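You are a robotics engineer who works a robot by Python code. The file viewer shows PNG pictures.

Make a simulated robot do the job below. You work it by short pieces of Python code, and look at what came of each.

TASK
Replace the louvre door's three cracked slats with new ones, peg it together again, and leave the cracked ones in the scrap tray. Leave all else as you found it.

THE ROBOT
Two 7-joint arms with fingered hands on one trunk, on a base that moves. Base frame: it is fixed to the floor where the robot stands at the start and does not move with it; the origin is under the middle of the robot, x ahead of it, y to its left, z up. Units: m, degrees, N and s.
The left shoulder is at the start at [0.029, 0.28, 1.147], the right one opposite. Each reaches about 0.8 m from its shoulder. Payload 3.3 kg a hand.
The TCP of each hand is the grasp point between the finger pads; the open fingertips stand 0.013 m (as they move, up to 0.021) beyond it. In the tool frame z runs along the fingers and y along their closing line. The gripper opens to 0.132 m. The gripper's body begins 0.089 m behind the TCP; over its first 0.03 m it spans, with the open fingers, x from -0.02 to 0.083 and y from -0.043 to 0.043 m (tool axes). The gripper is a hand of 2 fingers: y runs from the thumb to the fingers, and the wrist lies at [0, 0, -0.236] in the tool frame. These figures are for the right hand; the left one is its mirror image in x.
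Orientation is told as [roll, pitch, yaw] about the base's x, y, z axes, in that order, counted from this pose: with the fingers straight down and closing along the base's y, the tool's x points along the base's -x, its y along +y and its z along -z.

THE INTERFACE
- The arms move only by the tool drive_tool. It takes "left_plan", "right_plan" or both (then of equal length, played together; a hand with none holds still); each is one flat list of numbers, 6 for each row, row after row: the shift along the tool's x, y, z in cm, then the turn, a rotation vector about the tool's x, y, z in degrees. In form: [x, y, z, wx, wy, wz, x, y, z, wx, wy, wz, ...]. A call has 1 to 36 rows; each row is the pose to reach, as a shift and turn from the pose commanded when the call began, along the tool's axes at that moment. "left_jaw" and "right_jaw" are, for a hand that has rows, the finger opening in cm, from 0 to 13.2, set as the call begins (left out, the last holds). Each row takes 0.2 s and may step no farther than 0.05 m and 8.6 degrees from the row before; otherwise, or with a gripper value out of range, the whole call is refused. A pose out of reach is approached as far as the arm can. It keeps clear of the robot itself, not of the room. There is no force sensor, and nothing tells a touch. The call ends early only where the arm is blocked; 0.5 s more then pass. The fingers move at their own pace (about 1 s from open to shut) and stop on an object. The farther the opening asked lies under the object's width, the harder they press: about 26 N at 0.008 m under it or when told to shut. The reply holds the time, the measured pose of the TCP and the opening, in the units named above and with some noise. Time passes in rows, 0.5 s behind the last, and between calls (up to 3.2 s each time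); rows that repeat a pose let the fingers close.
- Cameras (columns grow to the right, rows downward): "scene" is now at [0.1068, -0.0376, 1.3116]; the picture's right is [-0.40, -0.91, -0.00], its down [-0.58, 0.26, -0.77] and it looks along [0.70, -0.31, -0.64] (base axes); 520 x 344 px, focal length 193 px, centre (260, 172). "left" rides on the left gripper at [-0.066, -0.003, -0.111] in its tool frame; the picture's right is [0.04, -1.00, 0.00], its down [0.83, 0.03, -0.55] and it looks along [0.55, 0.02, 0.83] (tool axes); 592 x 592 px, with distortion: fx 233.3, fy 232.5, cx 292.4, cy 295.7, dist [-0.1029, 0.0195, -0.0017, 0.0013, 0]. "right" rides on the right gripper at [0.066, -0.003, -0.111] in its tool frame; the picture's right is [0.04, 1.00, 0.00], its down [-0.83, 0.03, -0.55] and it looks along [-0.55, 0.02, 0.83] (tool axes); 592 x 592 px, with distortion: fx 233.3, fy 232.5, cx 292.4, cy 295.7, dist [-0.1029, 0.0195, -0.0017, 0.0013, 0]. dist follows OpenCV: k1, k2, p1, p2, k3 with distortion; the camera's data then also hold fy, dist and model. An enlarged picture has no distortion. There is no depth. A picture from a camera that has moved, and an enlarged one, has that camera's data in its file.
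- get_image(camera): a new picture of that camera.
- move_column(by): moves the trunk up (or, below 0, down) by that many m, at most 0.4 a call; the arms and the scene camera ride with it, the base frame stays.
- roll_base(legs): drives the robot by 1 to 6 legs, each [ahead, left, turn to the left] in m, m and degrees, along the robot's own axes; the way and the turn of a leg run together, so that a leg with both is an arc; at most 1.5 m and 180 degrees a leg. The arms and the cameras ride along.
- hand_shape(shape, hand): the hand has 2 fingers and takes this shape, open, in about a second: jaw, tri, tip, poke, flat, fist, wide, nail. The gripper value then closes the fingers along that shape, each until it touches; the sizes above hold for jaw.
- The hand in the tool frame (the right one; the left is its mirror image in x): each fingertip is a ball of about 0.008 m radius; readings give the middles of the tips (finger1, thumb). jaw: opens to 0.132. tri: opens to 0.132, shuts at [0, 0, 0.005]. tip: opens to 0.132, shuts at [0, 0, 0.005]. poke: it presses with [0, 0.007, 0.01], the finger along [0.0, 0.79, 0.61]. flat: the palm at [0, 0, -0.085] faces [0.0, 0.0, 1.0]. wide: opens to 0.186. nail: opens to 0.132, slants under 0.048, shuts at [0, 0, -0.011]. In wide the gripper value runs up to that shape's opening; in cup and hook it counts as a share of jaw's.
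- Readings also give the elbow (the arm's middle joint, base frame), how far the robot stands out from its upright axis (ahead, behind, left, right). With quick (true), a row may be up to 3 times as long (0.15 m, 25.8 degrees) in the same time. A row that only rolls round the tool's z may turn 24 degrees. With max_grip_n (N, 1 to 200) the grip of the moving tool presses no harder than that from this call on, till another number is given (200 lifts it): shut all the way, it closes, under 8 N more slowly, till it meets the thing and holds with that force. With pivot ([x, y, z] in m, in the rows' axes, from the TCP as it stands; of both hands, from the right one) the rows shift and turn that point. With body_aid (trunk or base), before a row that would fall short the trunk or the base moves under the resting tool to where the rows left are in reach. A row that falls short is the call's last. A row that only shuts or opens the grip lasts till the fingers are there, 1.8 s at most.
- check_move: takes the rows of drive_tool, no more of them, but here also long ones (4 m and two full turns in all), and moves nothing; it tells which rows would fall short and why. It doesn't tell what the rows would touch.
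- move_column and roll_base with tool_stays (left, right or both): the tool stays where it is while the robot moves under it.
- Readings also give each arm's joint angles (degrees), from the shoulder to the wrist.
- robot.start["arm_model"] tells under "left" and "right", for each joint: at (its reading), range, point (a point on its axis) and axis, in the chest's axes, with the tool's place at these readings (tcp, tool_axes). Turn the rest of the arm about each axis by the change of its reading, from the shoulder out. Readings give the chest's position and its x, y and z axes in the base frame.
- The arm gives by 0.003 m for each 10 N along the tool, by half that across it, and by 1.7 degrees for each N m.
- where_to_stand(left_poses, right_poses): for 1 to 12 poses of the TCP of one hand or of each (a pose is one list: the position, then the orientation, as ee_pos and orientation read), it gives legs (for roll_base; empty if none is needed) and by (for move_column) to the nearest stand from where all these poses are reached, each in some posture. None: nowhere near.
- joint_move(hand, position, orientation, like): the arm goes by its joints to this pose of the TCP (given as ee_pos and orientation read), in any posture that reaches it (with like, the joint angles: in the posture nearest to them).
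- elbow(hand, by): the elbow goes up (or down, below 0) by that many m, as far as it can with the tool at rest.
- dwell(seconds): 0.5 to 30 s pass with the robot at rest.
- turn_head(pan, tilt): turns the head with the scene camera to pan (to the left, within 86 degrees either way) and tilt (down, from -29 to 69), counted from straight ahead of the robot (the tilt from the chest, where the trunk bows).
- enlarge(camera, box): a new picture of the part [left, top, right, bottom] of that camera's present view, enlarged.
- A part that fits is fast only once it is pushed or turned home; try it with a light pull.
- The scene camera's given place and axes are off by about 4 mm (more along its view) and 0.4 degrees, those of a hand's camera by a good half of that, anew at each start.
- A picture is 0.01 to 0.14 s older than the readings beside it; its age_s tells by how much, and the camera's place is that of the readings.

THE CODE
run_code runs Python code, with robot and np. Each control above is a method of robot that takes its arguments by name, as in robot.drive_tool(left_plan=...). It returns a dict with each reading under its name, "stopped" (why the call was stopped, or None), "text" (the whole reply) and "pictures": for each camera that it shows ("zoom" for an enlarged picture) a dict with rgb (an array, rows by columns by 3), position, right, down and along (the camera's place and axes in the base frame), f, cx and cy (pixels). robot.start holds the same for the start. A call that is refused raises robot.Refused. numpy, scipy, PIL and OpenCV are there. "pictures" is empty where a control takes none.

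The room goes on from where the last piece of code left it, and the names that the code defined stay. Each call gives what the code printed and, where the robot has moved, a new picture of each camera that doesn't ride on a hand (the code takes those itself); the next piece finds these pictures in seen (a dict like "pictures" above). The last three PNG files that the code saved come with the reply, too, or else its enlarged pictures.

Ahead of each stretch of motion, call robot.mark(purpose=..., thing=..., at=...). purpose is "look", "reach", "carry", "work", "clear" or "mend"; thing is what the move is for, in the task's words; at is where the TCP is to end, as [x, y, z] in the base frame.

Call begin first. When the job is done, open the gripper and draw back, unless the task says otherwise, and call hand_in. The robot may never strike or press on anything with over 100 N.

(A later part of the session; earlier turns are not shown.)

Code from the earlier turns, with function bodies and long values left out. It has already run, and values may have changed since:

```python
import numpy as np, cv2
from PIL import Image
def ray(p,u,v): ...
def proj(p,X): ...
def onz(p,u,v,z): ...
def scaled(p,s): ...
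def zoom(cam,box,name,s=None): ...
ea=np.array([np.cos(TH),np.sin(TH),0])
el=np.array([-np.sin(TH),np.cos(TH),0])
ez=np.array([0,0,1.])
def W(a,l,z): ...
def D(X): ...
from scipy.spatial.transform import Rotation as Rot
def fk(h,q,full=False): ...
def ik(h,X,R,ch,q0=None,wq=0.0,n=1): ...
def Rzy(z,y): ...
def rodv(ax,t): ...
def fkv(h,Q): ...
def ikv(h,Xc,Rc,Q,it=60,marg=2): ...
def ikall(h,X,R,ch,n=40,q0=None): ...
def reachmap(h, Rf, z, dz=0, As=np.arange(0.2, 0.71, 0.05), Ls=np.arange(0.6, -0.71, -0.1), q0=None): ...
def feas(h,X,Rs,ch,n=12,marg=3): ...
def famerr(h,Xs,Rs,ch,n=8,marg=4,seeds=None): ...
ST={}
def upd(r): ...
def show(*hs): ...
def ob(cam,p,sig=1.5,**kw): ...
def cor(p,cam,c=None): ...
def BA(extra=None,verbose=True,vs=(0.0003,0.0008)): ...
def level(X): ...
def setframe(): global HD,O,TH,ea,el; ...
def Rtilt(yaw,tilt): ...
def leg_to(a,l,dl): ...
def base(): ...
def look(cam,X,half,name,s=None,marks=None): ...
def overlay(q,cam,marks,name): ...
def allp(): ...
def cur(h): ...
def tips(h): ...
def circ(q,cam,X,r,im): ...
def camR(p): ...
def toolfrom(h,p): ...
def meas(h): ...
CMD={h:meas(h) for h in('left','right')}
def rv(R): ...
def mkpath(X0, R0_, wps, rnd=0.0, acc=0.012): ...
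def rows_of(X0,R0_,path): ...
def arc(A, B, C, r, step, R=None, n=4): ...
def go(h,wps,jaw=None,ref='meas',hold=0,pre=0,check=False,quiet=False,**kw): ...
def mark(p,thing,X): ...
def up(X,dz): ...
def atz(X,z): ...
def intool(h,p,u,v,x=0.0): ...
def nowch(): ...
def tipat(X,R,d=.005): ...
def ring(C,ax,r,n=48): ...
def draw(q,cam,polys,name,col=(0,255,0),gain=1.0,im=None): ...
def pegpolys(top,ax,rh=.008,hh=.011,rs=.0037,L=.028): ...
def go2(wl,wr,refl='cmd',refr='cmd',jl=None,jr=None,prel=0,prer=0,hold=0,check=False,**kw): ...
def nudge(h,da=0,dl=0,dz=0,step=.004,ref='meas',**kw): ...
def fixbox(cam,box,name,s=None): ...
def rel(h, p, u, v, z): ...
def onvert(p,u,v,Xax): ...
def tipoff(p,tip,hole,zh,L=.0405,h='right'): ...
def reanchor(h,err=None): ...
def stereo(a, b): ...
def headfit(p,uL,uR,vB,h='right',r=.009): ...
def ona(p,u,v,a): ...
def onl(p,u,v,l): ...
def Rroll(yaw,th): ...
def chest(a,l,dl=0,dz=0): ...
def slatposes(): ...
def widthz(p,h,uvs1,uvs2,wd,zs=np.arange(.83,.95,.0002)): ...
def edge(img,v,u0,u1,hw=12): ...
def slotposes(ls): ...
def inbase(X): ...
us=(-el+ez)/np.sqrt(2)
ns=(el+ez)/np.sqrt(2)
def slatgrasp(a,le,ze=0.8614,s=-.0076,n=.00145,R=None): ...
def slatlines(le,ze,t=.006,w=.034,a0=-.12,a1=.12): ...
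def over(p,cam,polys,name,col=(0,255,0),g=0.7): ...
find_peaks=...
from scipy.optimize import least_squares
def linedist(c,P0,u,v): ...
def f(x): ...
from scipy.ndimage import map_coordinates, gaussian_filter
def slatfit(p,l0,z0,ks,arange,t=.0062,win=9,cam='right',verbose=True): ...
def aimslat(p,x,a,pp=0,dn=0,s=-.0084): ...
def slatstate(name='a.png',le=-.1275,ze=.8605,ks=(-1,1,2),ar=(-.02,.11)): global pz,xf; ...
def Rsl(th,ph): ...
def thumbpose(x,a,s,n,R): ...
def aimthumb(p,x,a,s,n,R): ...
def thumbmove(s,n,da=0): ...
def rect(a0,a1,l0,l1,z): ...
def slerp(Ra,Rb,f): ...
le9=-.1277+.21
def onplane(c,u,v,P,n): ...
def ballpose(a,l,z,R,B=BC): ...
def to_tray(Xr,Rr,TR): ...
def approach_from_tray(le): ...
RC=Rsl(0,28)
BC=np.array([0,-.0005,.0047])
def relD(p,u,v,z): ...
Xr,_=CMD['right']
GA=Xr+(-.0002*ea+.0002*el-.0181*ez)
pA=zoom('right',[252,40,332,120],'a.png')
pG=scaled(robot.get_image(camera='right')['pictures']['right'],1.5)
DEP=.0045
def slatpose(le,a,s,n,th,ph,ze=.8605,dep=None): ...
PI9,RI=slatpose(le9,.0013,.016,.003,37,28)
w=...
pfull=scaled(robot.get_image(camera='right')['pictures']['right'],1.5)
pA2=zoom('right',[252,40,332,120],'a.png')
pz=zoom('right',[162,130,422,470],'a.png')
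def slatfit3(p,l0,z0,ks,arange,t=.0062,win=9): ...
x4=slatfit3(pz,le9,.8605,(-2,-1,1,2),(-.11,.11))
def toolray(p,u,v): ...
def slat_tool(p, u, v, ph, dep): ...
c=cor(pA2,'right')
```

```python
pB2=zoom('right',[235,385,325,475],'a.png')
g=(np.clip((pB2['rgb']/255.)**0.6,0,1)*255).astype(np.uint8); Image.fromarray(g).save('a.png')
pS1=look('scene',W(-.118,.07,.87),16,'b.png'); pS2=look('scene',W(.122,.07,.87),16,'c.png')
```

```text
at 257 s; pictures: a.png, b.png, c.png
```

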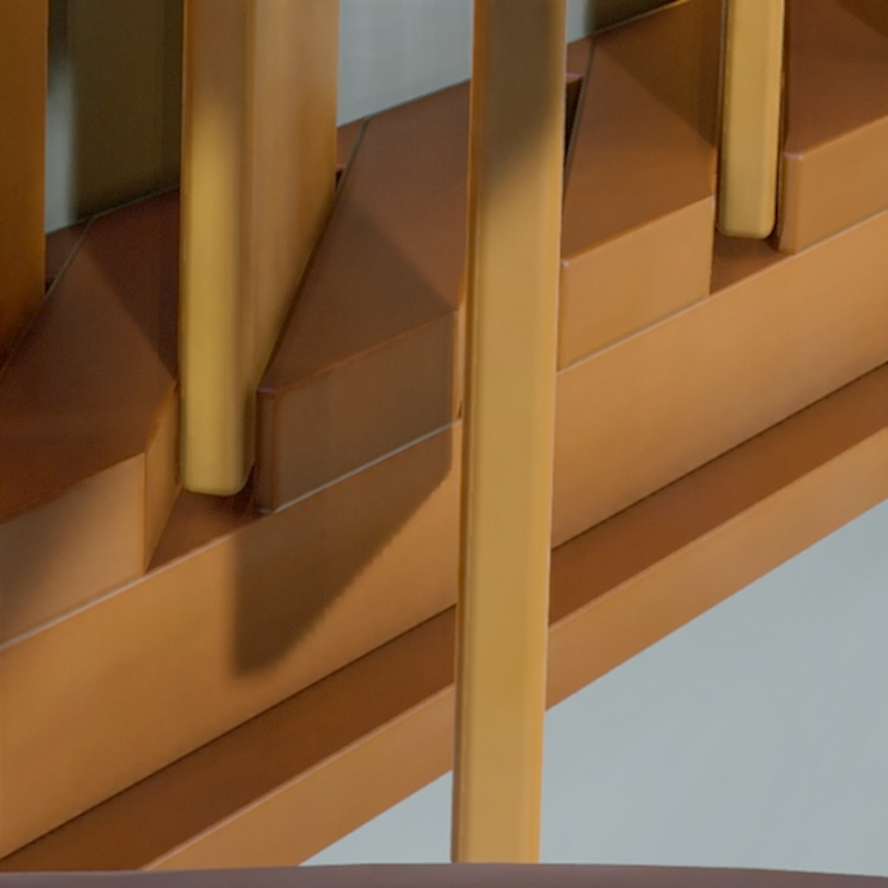

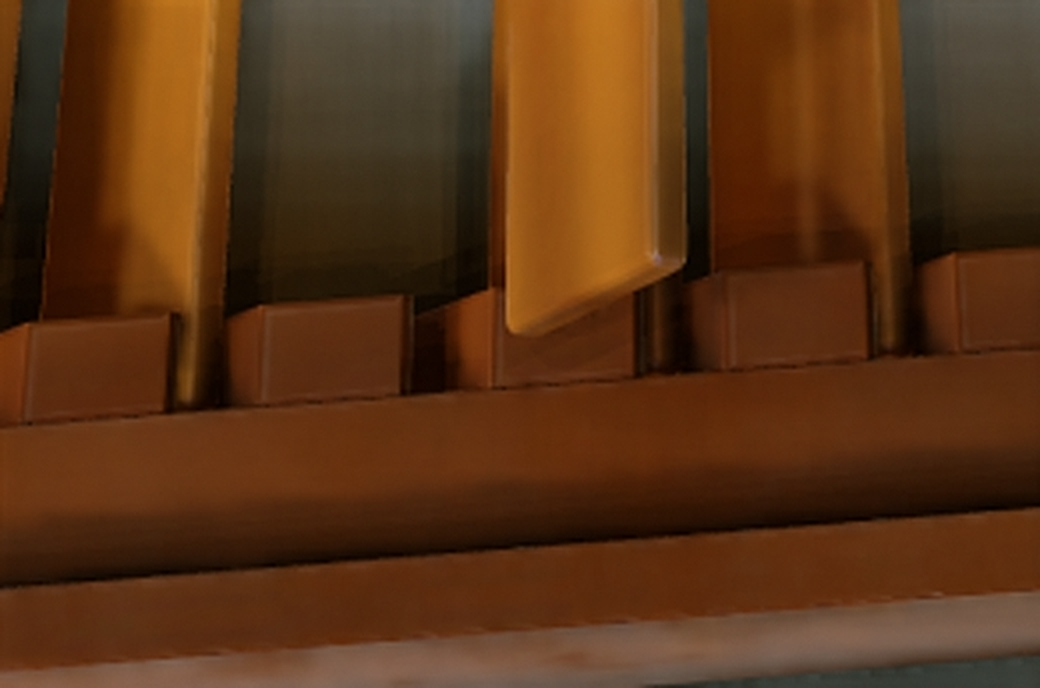

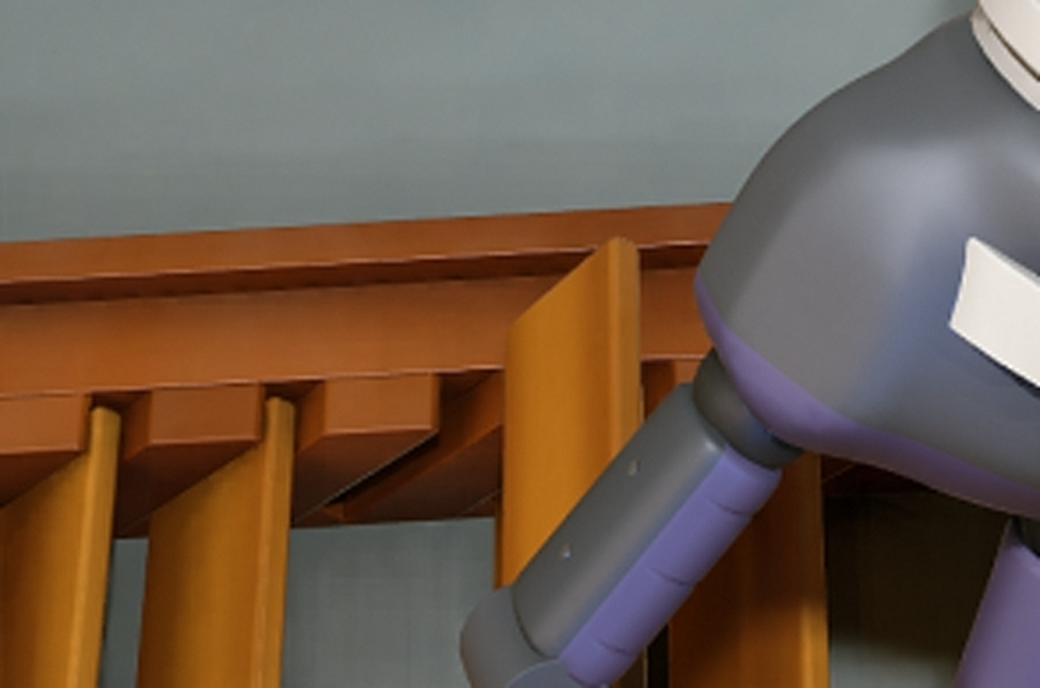

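```python
c=cor(pB2,'right')
for z in (.864,.865):
    print(z,'far back',D(onz(c,265,514,z)),D(onz(c,455,424,z)),'far front',D(onz(c,265,391,z)),'near back',D(onz(cor(pA2,'right'),430,730,z)),'near front',D(onz(cor(pA2,'right'),232,760,z)))
print('slat8 far',D(onz(c,213,495,.8609)),'near',D(onz(cor(pA2,'right'),160,613,.8609)))
def held(p,ph,dep,an,yn,yf,xfit):
    X,R=toolfrom('right',p); uS=Rsl(0,ph).T@ez; ax=Rsl(0,ph).T@ea; out=[]
    for a,y in ((an,yn),(an+.242,yf)):
        t=BC+dep*uS+a*ax; t[1]=y; b=X+R@(t-.032*uS); aa=D(b)[0]
        d=b-W(aa,xfit[0]+xfit[2]*aa,xfit[1]+xfit[3]*aa); out.append([aa,d@us,d@ns])
    return np.array(out)*1e3
print(held(pz,28,.0055,-.121,-.0006,.0013,x4))
```

```text
0.864 far back [0.1216 0.0542 0.864 ] [0.122  0.0731 0.864 ] far front [0.1109 0.0539 0.864 ] near back [-0.1181  0.0725  0.864 ] near front [-0.1082  0.0555  0.864 ]
0.865 far back [0.1207 0.0536 0.865 ] [0.1211 0.0723 0.865 ] far front [0.1101 0.0534 0.865 ] near back [-0.1172  0.0717  0.865 ] near front [-0.1074  0.0549  0.865 ]
slat8 far [0.1205 0.0511 0.8609] near [-0.1173  0.0513  0.8609]
[[-117.9159   16.8977    0.7476]
 [ 124.0857   15.3224    1.9703]]
at 257 s; pictures: none, as the robot has not moved
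```

```python
def slatmove(H,a_c,s,n,dpitch=0.0):
    # H: measured bottom corners (mm: a,s,n); returns the commanded pose that puts both at (s,n) and the centre at a_c
    X,R=CMD['right']; L=H[1,0]-H[0,0]
    dn=(H[1,2]-H[0,2])/L; ds=(H[1,1]-H[0,1])/L+dpitch
    Rr=Rot.from_rotvec(-dn*np.cross(ea,ns)-ds*np.cross(ea,us)).as_matrix()
    uS=-(R@(Rsl(0,28).T@-ez)) if False else None
    m=H.mean(0)*1e-3
    return X+(a_c-m[0])*ea+(s-m[1])*us+(n-m[2])*ns, Rr@R
H=held(pz,28,.006,-.1208,-.0006,.0013,x4); print(H)
T,R_=slatmove(H,.0019,.009,.0004,dpitch=.002)
r=go('right',[(T,R_,.004)],ref='cmd',hold=1)
pz=zoom('right',[162,130,422,470],'a.png'); x4=slatfit3(pz,le9,.8605,(-2,-1,1,2),(-.11,.11))
pA2=zoom('right',[252,40,332,120],'a.png')
print(held(pz,28,.006,-.1208,-.0006,.0013,x4))
pS1=look('scene',W(-.118,.07,.87),16,'b.png'); pS2=look('scene',W(.122,.07,.87),16,'c.png')
```

```text
[[-117.7138   17.3918    0.8167]
 [ 124.2878   15.8164    2.0394]]
right at [0.0026 0.0582 0.8913] err mm [ 0.5 -0.9 -2.1] deg [ 0.03  0.24 -0.01] grip 0.0028 q [  65   27 -102   71  -43   28   57] t 257.8
fit [0.0809 0.8612] yaw,pitch deg [-0.07  0.14] [(-2, 24), (-1, 36), (1, 37), (2, 39)]
[[-120.4064    7.6572    1.6096]
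 [ 121.601     7.1905    1.3217]]
at 258 s; pictures: scene, a.png, b.png, c.png
```

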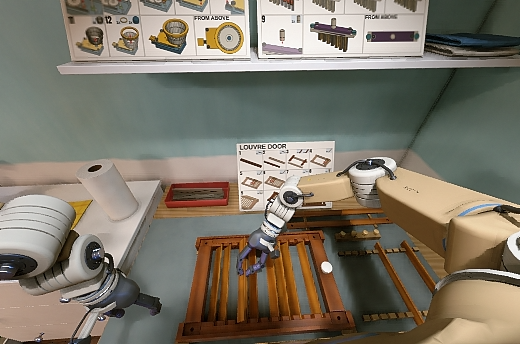

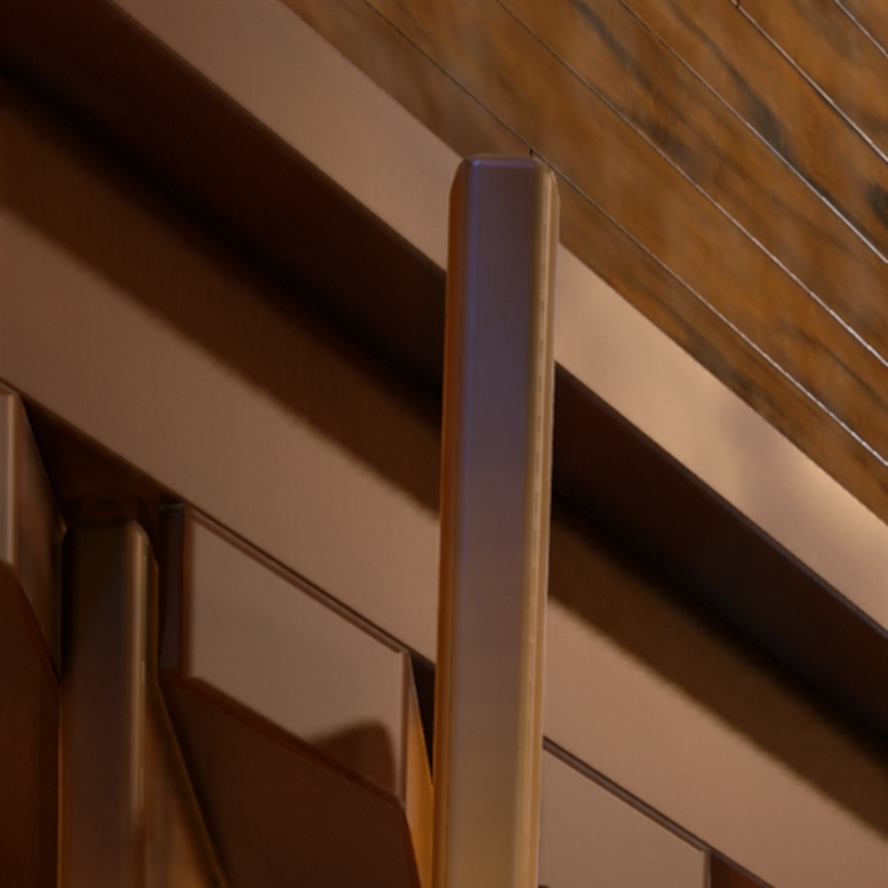

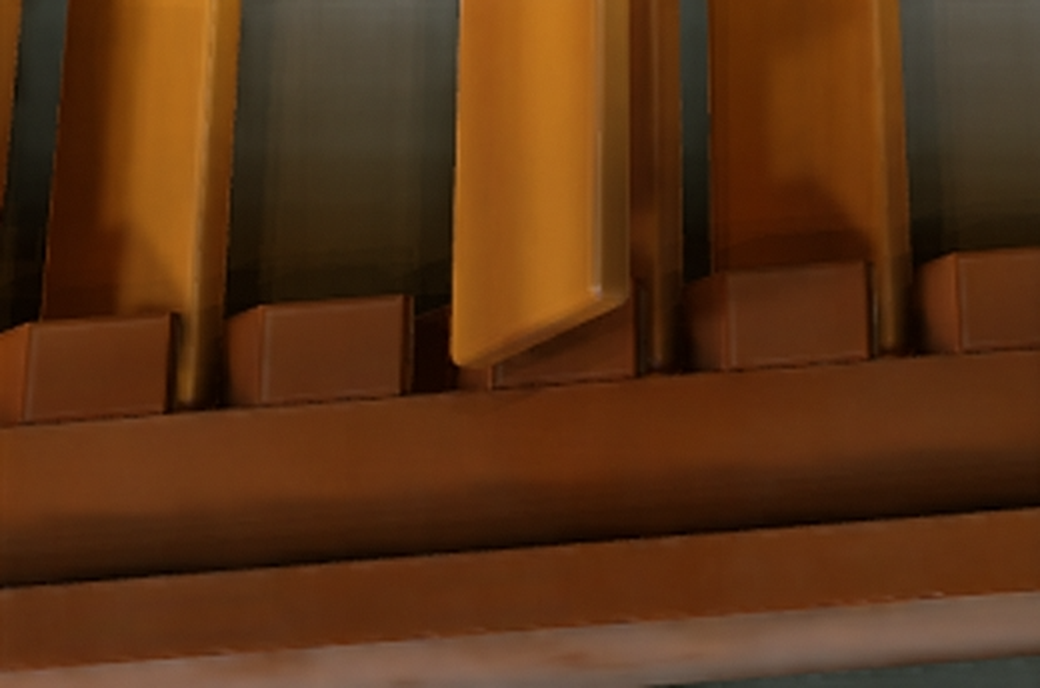

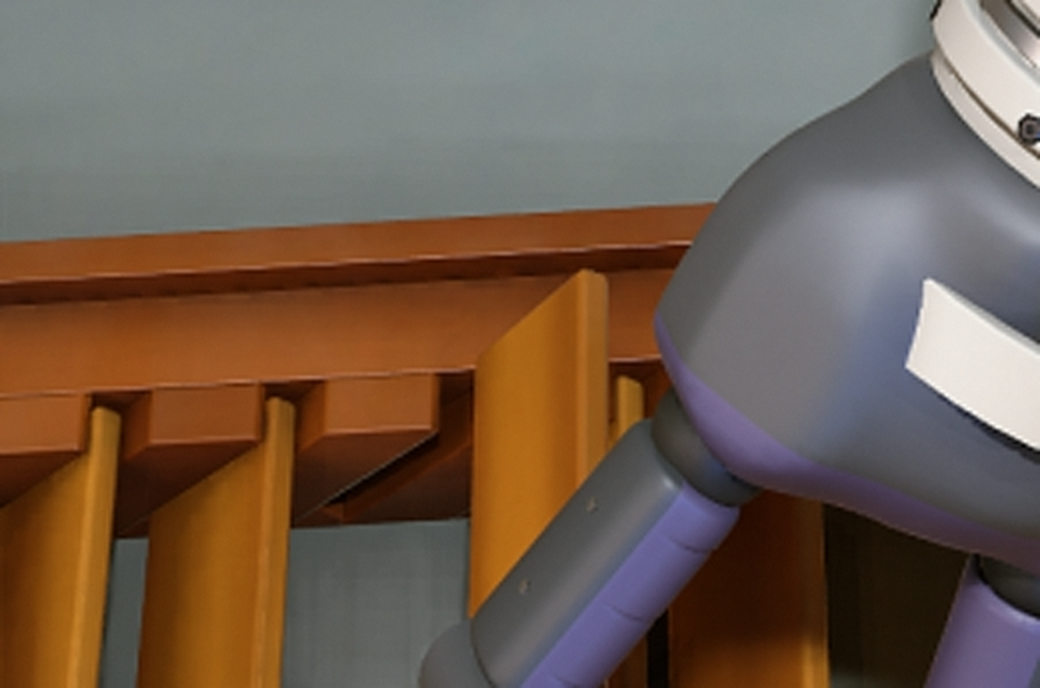

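```python
c1=cor(pS1,'scene'); c2=cor(pS2,'scene')
for h in (.004,.005,.006):
    n_=D(onz(c1,457,365,.864+h))-D(onz(c1,457,392,.864)); f_=D(onz(c2,479,359,.864+h))-D(onz(c2,479,369,.864))
    print(h,'near gap',round(n_[0]*1e3,2),'far gap',round(-f_[0]*1e3,2))
print('slot len',D(onz(c2,479,369,.864))[0]-D(onz(c1,457,392,.864))[0])
c=cor(pA2,'right'); print('near back',D(onz(c,405,647,.864)),'ball',D(toolfrom('right',pA2)[0]+toolfrom('right',pA2)[1]@BC))
```

```text
0.004 near gap 1.92 far gap 0.46
0.005 near gap 1.7 far gap 1.04
0.006 near gap 1.49 far gap 1.63
slot len 0.24208813812944574
near back [-0.1196  0.0727  0.864 ] ball [0.0004 0.0603 0.8877]
at 258 s; pictures: none, as the robot has not moved
```

```python
X0_,R_=CMD['right']
T1=X0_-.0003*ea-.003*us-.0012*ns; T2=X0_-.0003*ea-.010*us-.0015*ns
r=go('right',[(T1,R_,.003),(T2,R_,.003)],ref='cmd')
pA2=zoom('right',[252,40,332,120],'a.png')
pz=zoom('right',[162,130,422,470],'x.png'); x4=slatfit3(pz,le9,.8605,(-2,-1,1,2),(-.11,.11))
print(held(pz,28,.006,-.1208,-.0006,.0013,x4))
pS1=look('scene',W(-.118,.07,.87),16,'b.png'); pS2=look('scene',W(.122,.07,.87),16,'c.png')
```

```text
right at [0.002  0.0666 0.8845] err mm [ 0.1  1.5 -0.7] deg [-0.11  0.22 -0.09] grip 0.0028 q [  64   25 -102   68  -42   29   56] t 258.8
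fit [0.0827 0.862 ] yaw,pitch deg [-0.25  0.3 ] [(-2, 22), (-1, 35), (1, 40), (2, 39)]
[[-120.9967   -1.9912    0.9535]
 [ 121.0103   -3.2591    0.5102]]
at 259 s; pictures: scene, x.png, b.png, c.png
```

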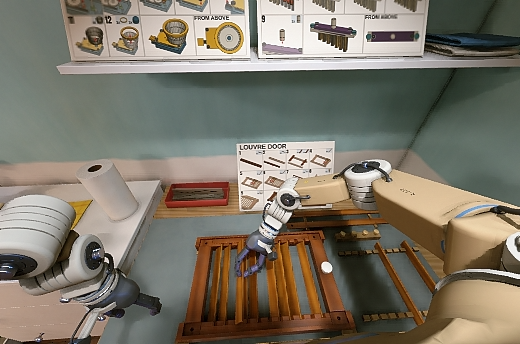

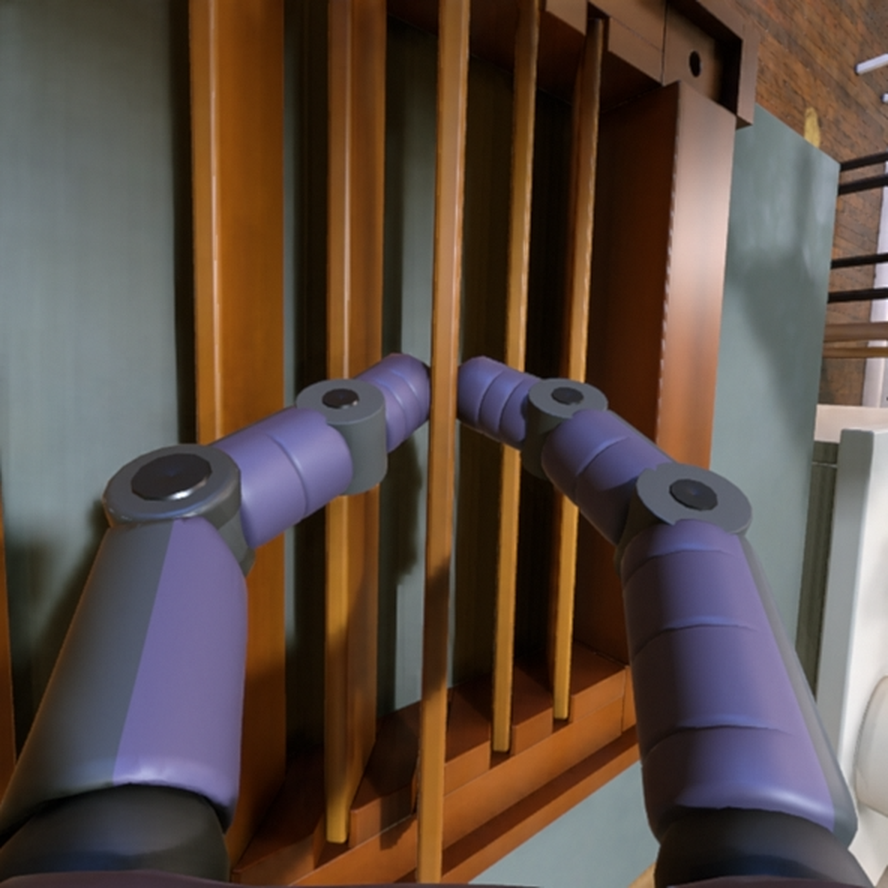

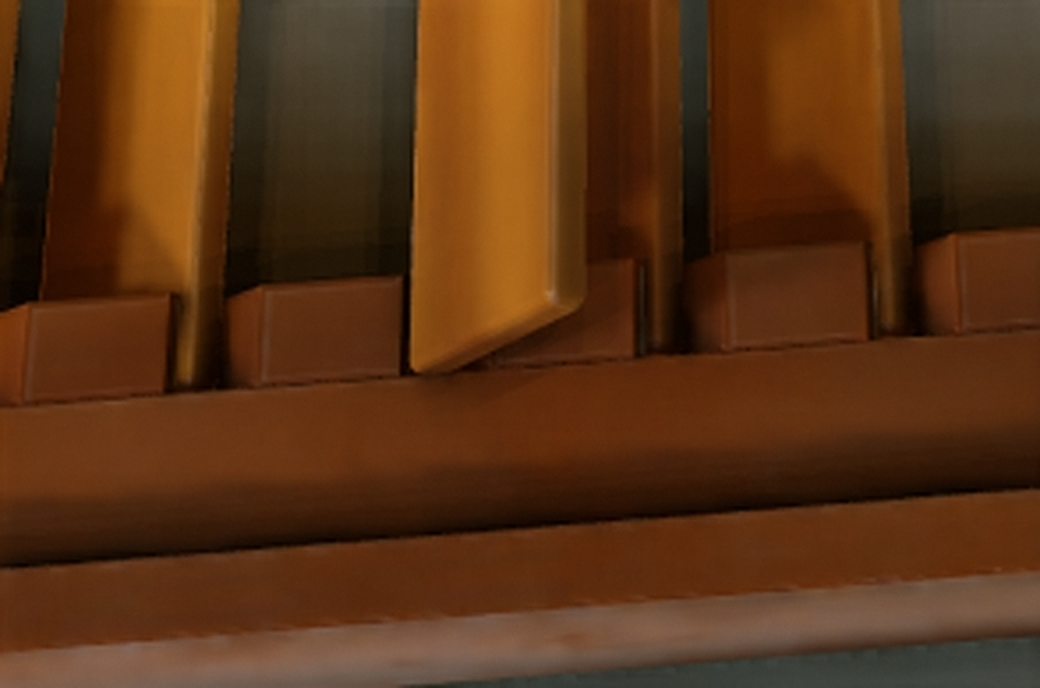

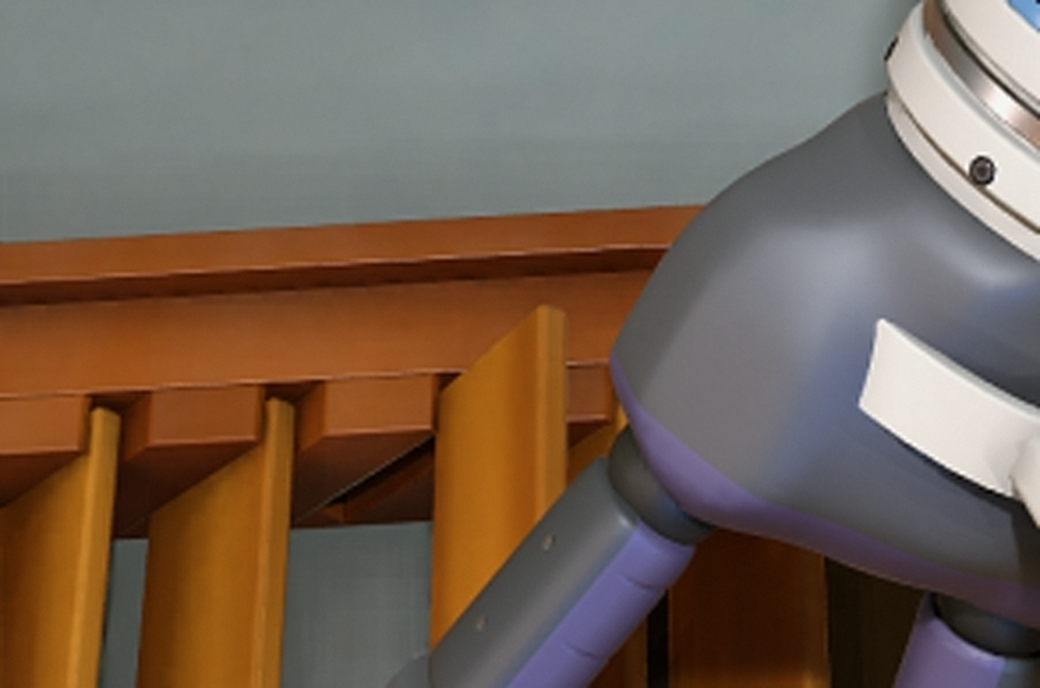

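```python
T3=T2-.010*us-.0006*ns
r=go('right',[(T3,R_,.003)],ref='cmd')
pA2=zoom('right',[252,40,332,120],'x.png')
pz=zoom('right',[162,130,422,470],'x.png'); x4=slatfit3(pz,le9,.8605,(-2,-1,1,2),(-.11,.11))
print(held(pz,28,.006,-.1208,-.0006,.0013,x4),ST['right_fingertips'])
pfull=scaled(robot.get_image(camera='right')['pictures']['right'],1.5); Image.fromarray(pfull['rgb']).save('a.png')
pS1=look('scene',W(0,.07,.87),50,'b.png'); pS2=look('scene',W(0,.065,.87),16,'c.png')
```

```text
right at [0.002  0.0708 0.8776] err mm [ 0.2 -1.  -0.2] deg [-0.07 -0.01  0.22] grip 0.003 q [  64   23 -103   66  -42   29   55] t 260.1
fit [0.0823 0.8623] yaw,pitch deg [-0.02  0.34] [(-2, 20), (-1, 38), (1, 35), (2, 42)]
[[-120.9315  -10.5134   -1.4247]
 [ 121.0724  -11.3939   -1.0854]] [[-0.0006, 0.0061, 0.0039], [0.0, -0.0099, 0.0052]]
at 260 s; pictures: scene, a.png, b.png, c.png
```

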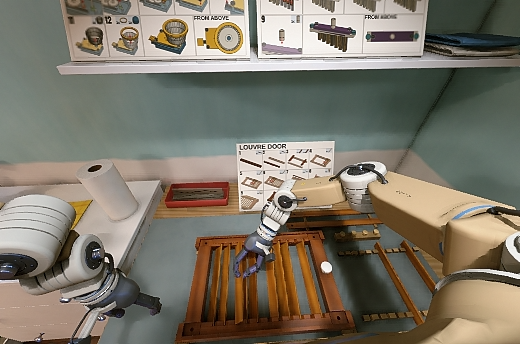

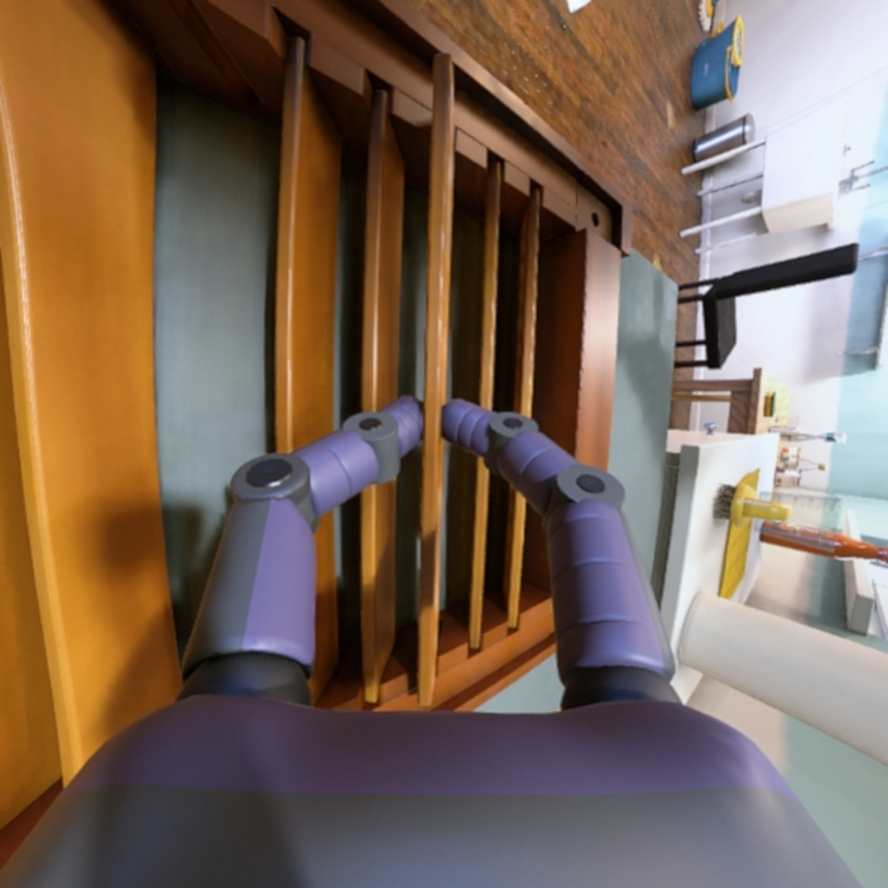

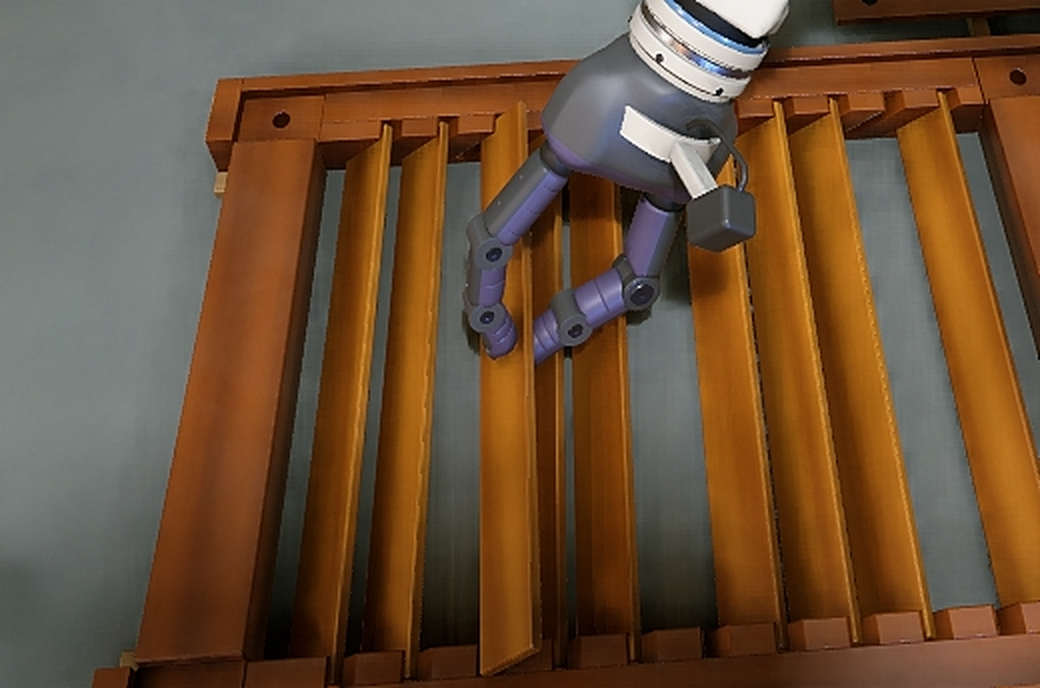

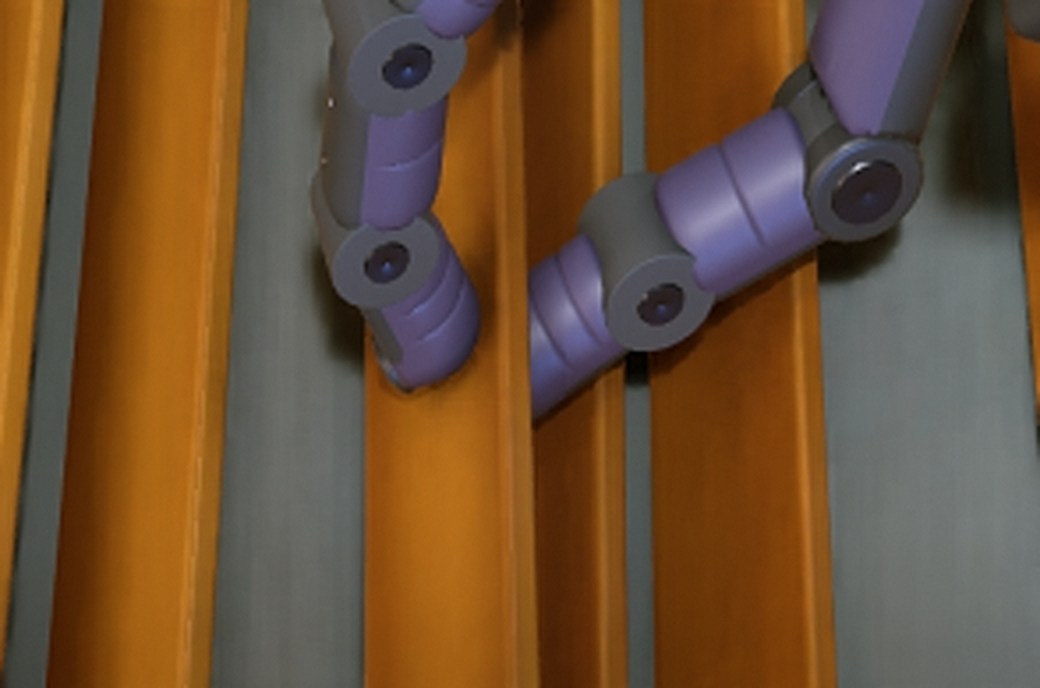

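```python
pS1=look('scene',W(-.118,.07,.87),12,'b.png'); g=(np.clip((pS1['rgb']/255.)**0.6,0,1)*255).astype(np.uint8); Image.fromarray(g).save('b.png')
pA2=zoom('right',[252,25,342,115],'a.png'); g=(np.clip((pA2['rgb']/255.)**0.6,0,1)*255).astype(np.uint8); Image.fromarray(g).save('a.png')
pL=look('left',W(-.118,.075,.87),30,'c.png'); g=(np.clip((pL['rgb']/255.)**0.6,0,1)*255).astype(np.uint8); Image.fromarray(g).save('c.png')
```

```text
at 260 s; pictures: b.png, a.png, c.png
```

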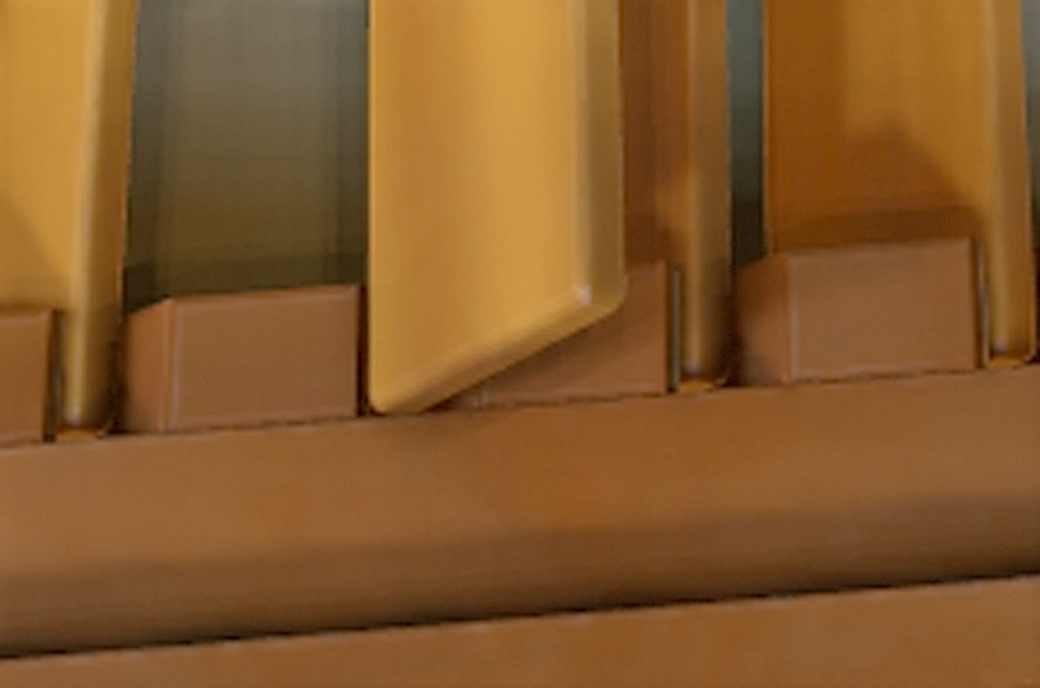

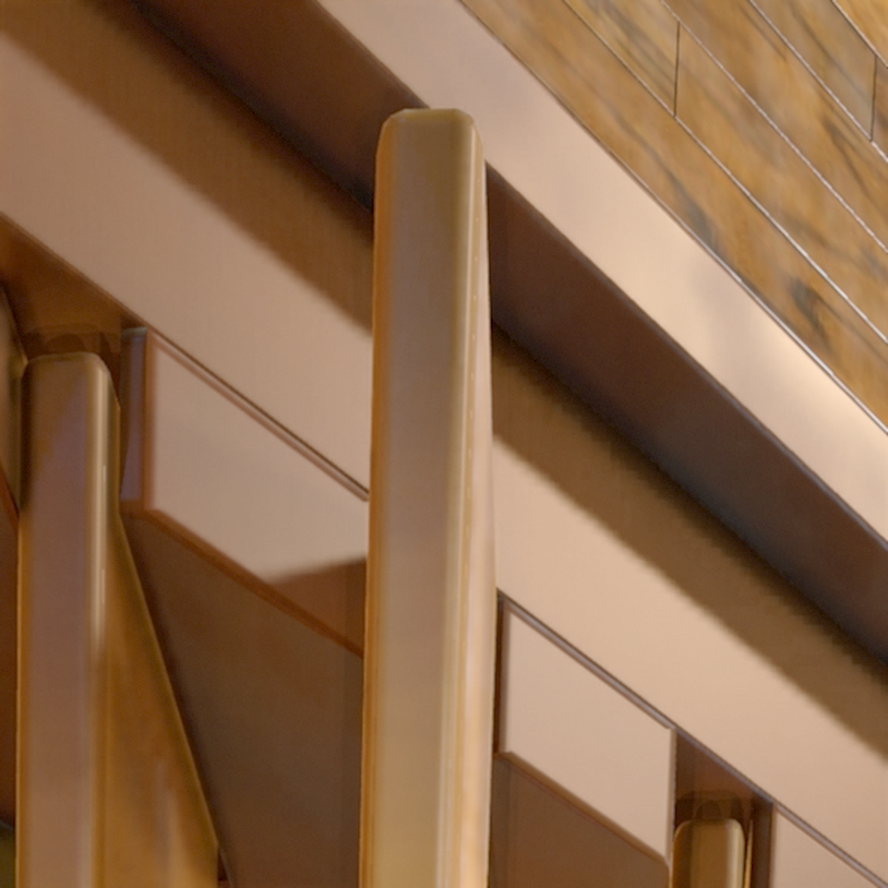

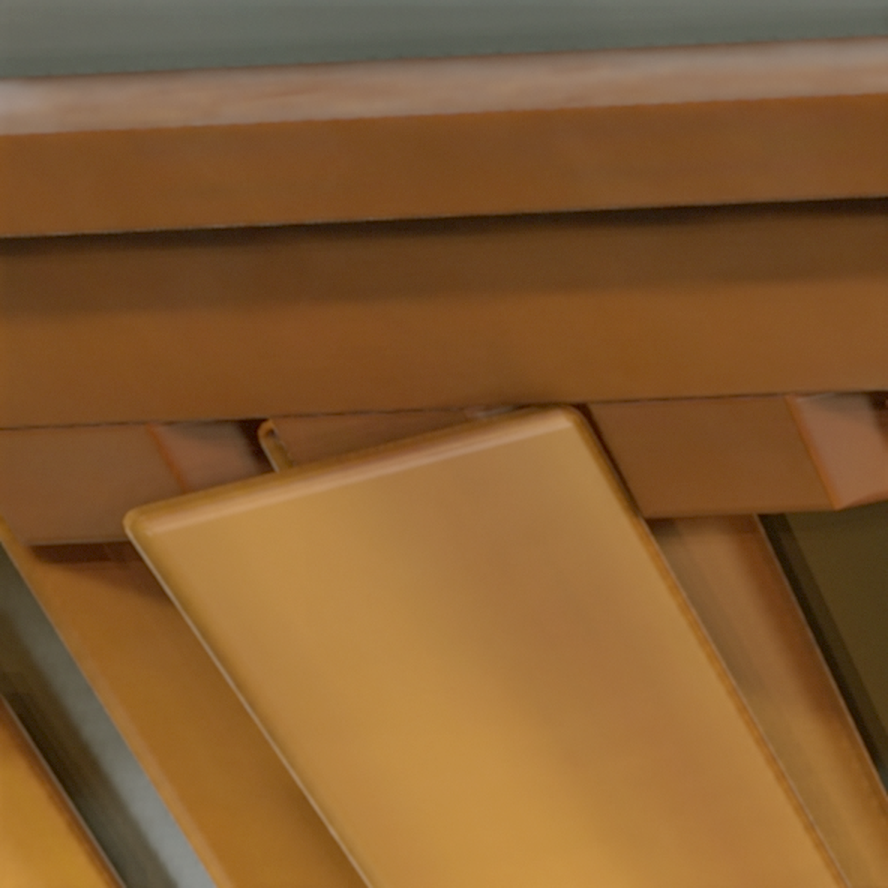

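```python
T4=T3+.0012*ea
r=go('right',[(T4,R_,.003)],ref='cmd')
r=go('right',[],ref='cmd',jaw=0.85,hold=2,max_grip_n=200)
pfull=scaled(robot.get_image(camera='right')['pictures']['right'],1.5); Image.fromarray(pfull['rgb']).save('a.png')
pS1=look('scene',W(0,.07,.87),56,'b.png')
```

```text
right at [0.0022 0.0708 0.8777] err mm [-0.8 -1.  -0.1] deg [-0.07  0.03  0.21] grip 0.0025 q [  64   23 -103   66  -42   29   55] t 260.4
right at [0.0039 0.0742 0.8775] err mm [ 0.9  2.4 -0.3] deg [-0.01 -0.08  0.04] grip 0.0092 q [  64   23 -103   65  -42   29   56] t 261.7
at 262 s; pictures: scene, a.png, b.png
```

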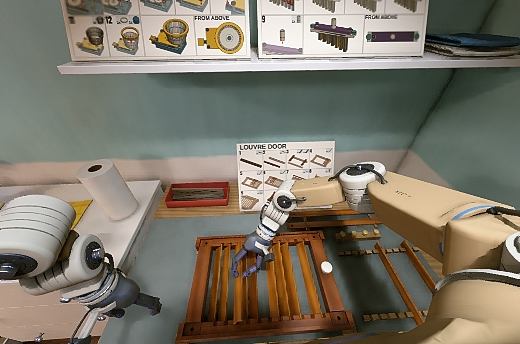

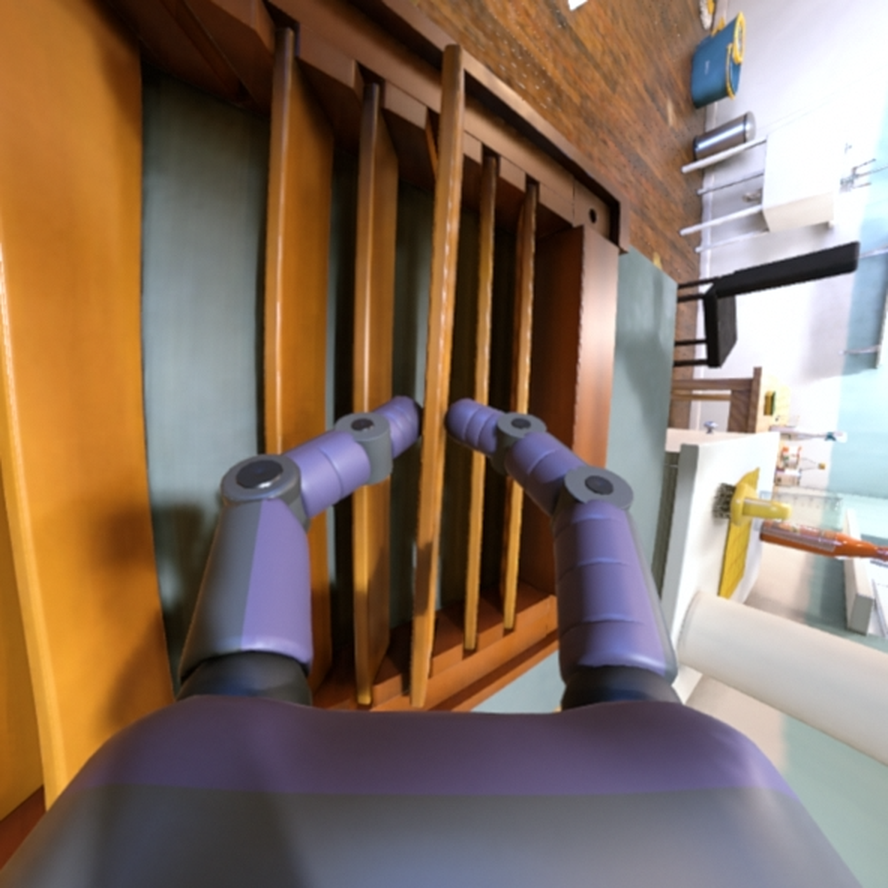

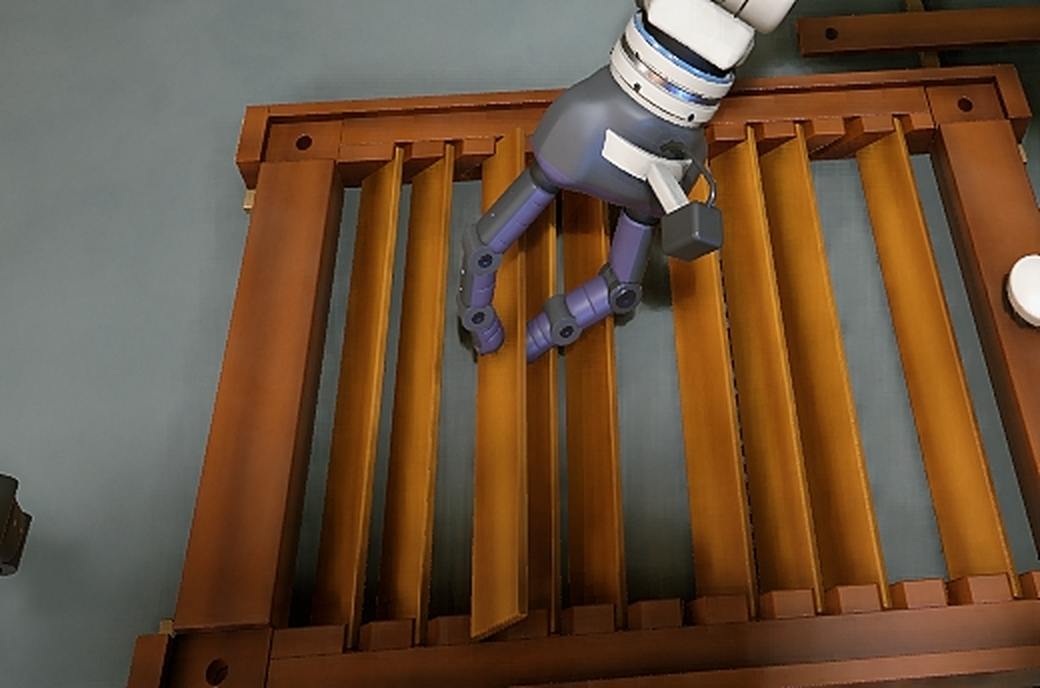

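```python
pS1=look('scene',W(-.118,.075,.87),12,'b.png'); g=(np.clip((pS1['rgb']/255.)**0.6,0,1)*255).astype(np.uint8); Image.fromarray(g).save('b.png')
pA2=zoom('right',[252,20,352,120],'a.png'); g=(np.clip((pA2['rgb']/255.)**0.6,0,1)*255).astype(np.uint8); Image.fromarray(g).save('a.png')
pL=look('left',W(-.118,.075,.87),30,'c.png'); g=(np.clip((pL['rgb']/255.)**0.6,0,1)*255).astype(np.uint8); Image.fromarray(g).save('c.png')
```

```text
at 262 s; pictures: b.png, a.png, c.png
```

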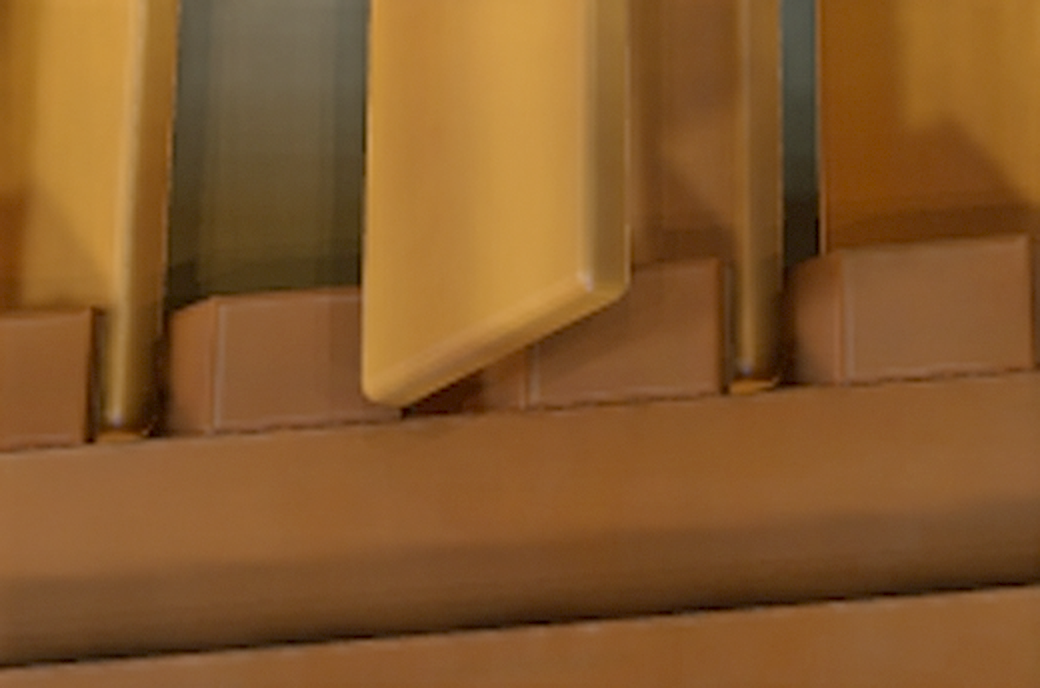

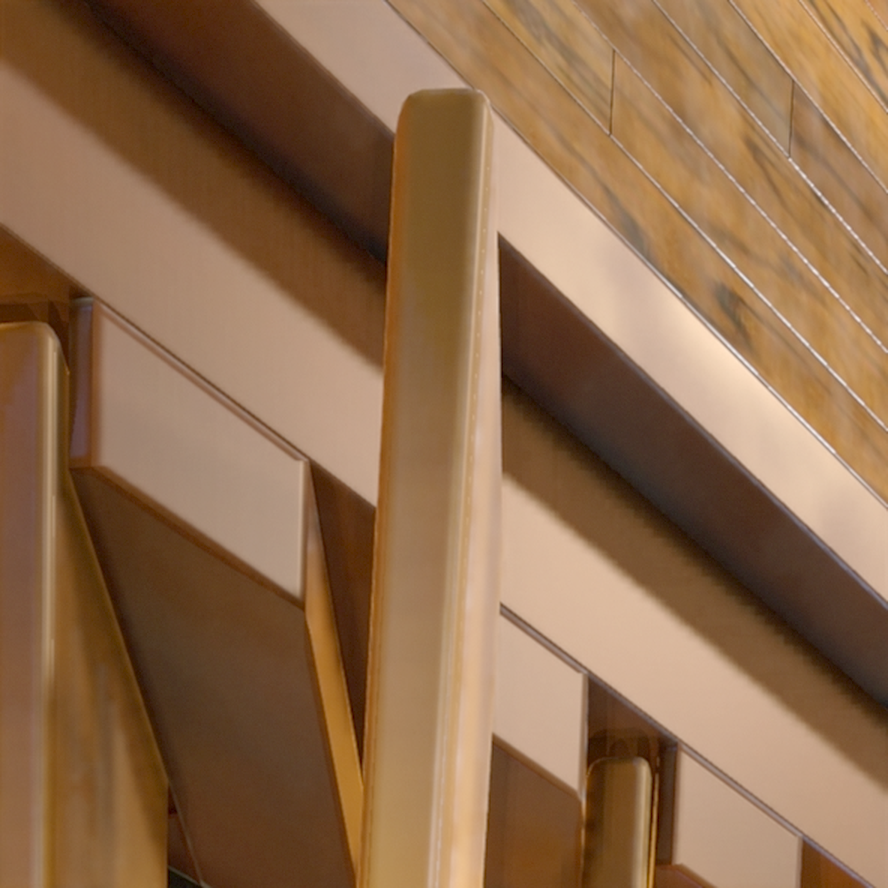

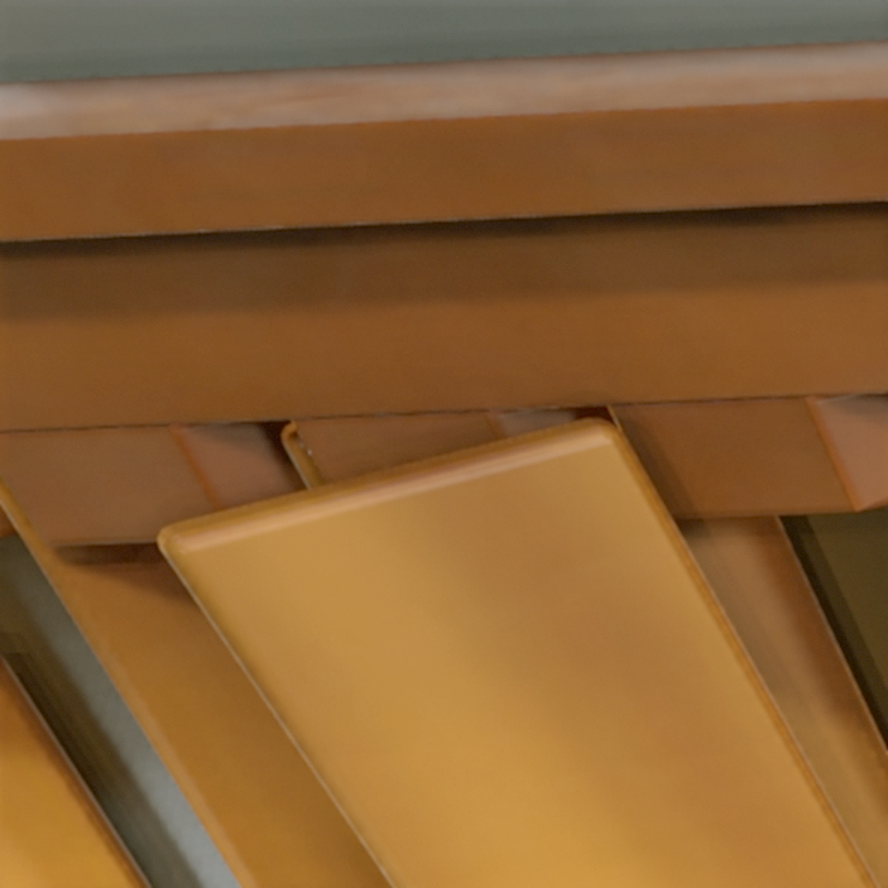

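```python
mark('mend','new slat',T4)
r=go('right',[],jaw=0,ref='cmd',hold=1,max_grip_n=8)
T5=T4+.003*us-.0022*ns+.0003*ea
r=go('right',[(T4+.002*us-.0005*ns,R_,.002),(T5,R_,.002)],ref='cmd')
pfull=scaled(robot.get_image(camera='right')['pictures']['right'],1.5); Image.fromarray(pfull['rgb']).save('a.png')
def gam(p,name,g=.6): Image.fromarray((np.clip((p['rgb']/255.)**g,0,1)*255).astype(np.uint8)).save(name)
pS1=look('scene',W(-.118,.075,.87),12,'b.png'); gam(pS1,'b.png')
pS2=look('scene',W(.122,.075,.87),12,'c.png'); gam(pS2,'c.png')
```

```text
right at [0.0036 0.0731 0.8765] err mm [ 0.6  1.4 -1.3] deg [-0.01 -0.09  0.08] grip 0.0027 q [  64   23 -103   65  -42   29   56] t 262.8
right at [0.0051 0.0696 0.8766] err mm [ 1.8  1.5 -1.8] deg [ 0.07 -0.04  0.19] grip 0.0029 q [  64   24 -102   66  -42   29   55] t 263.7
at 264 s; pictures: scene, a.png, b.png, c.png
```

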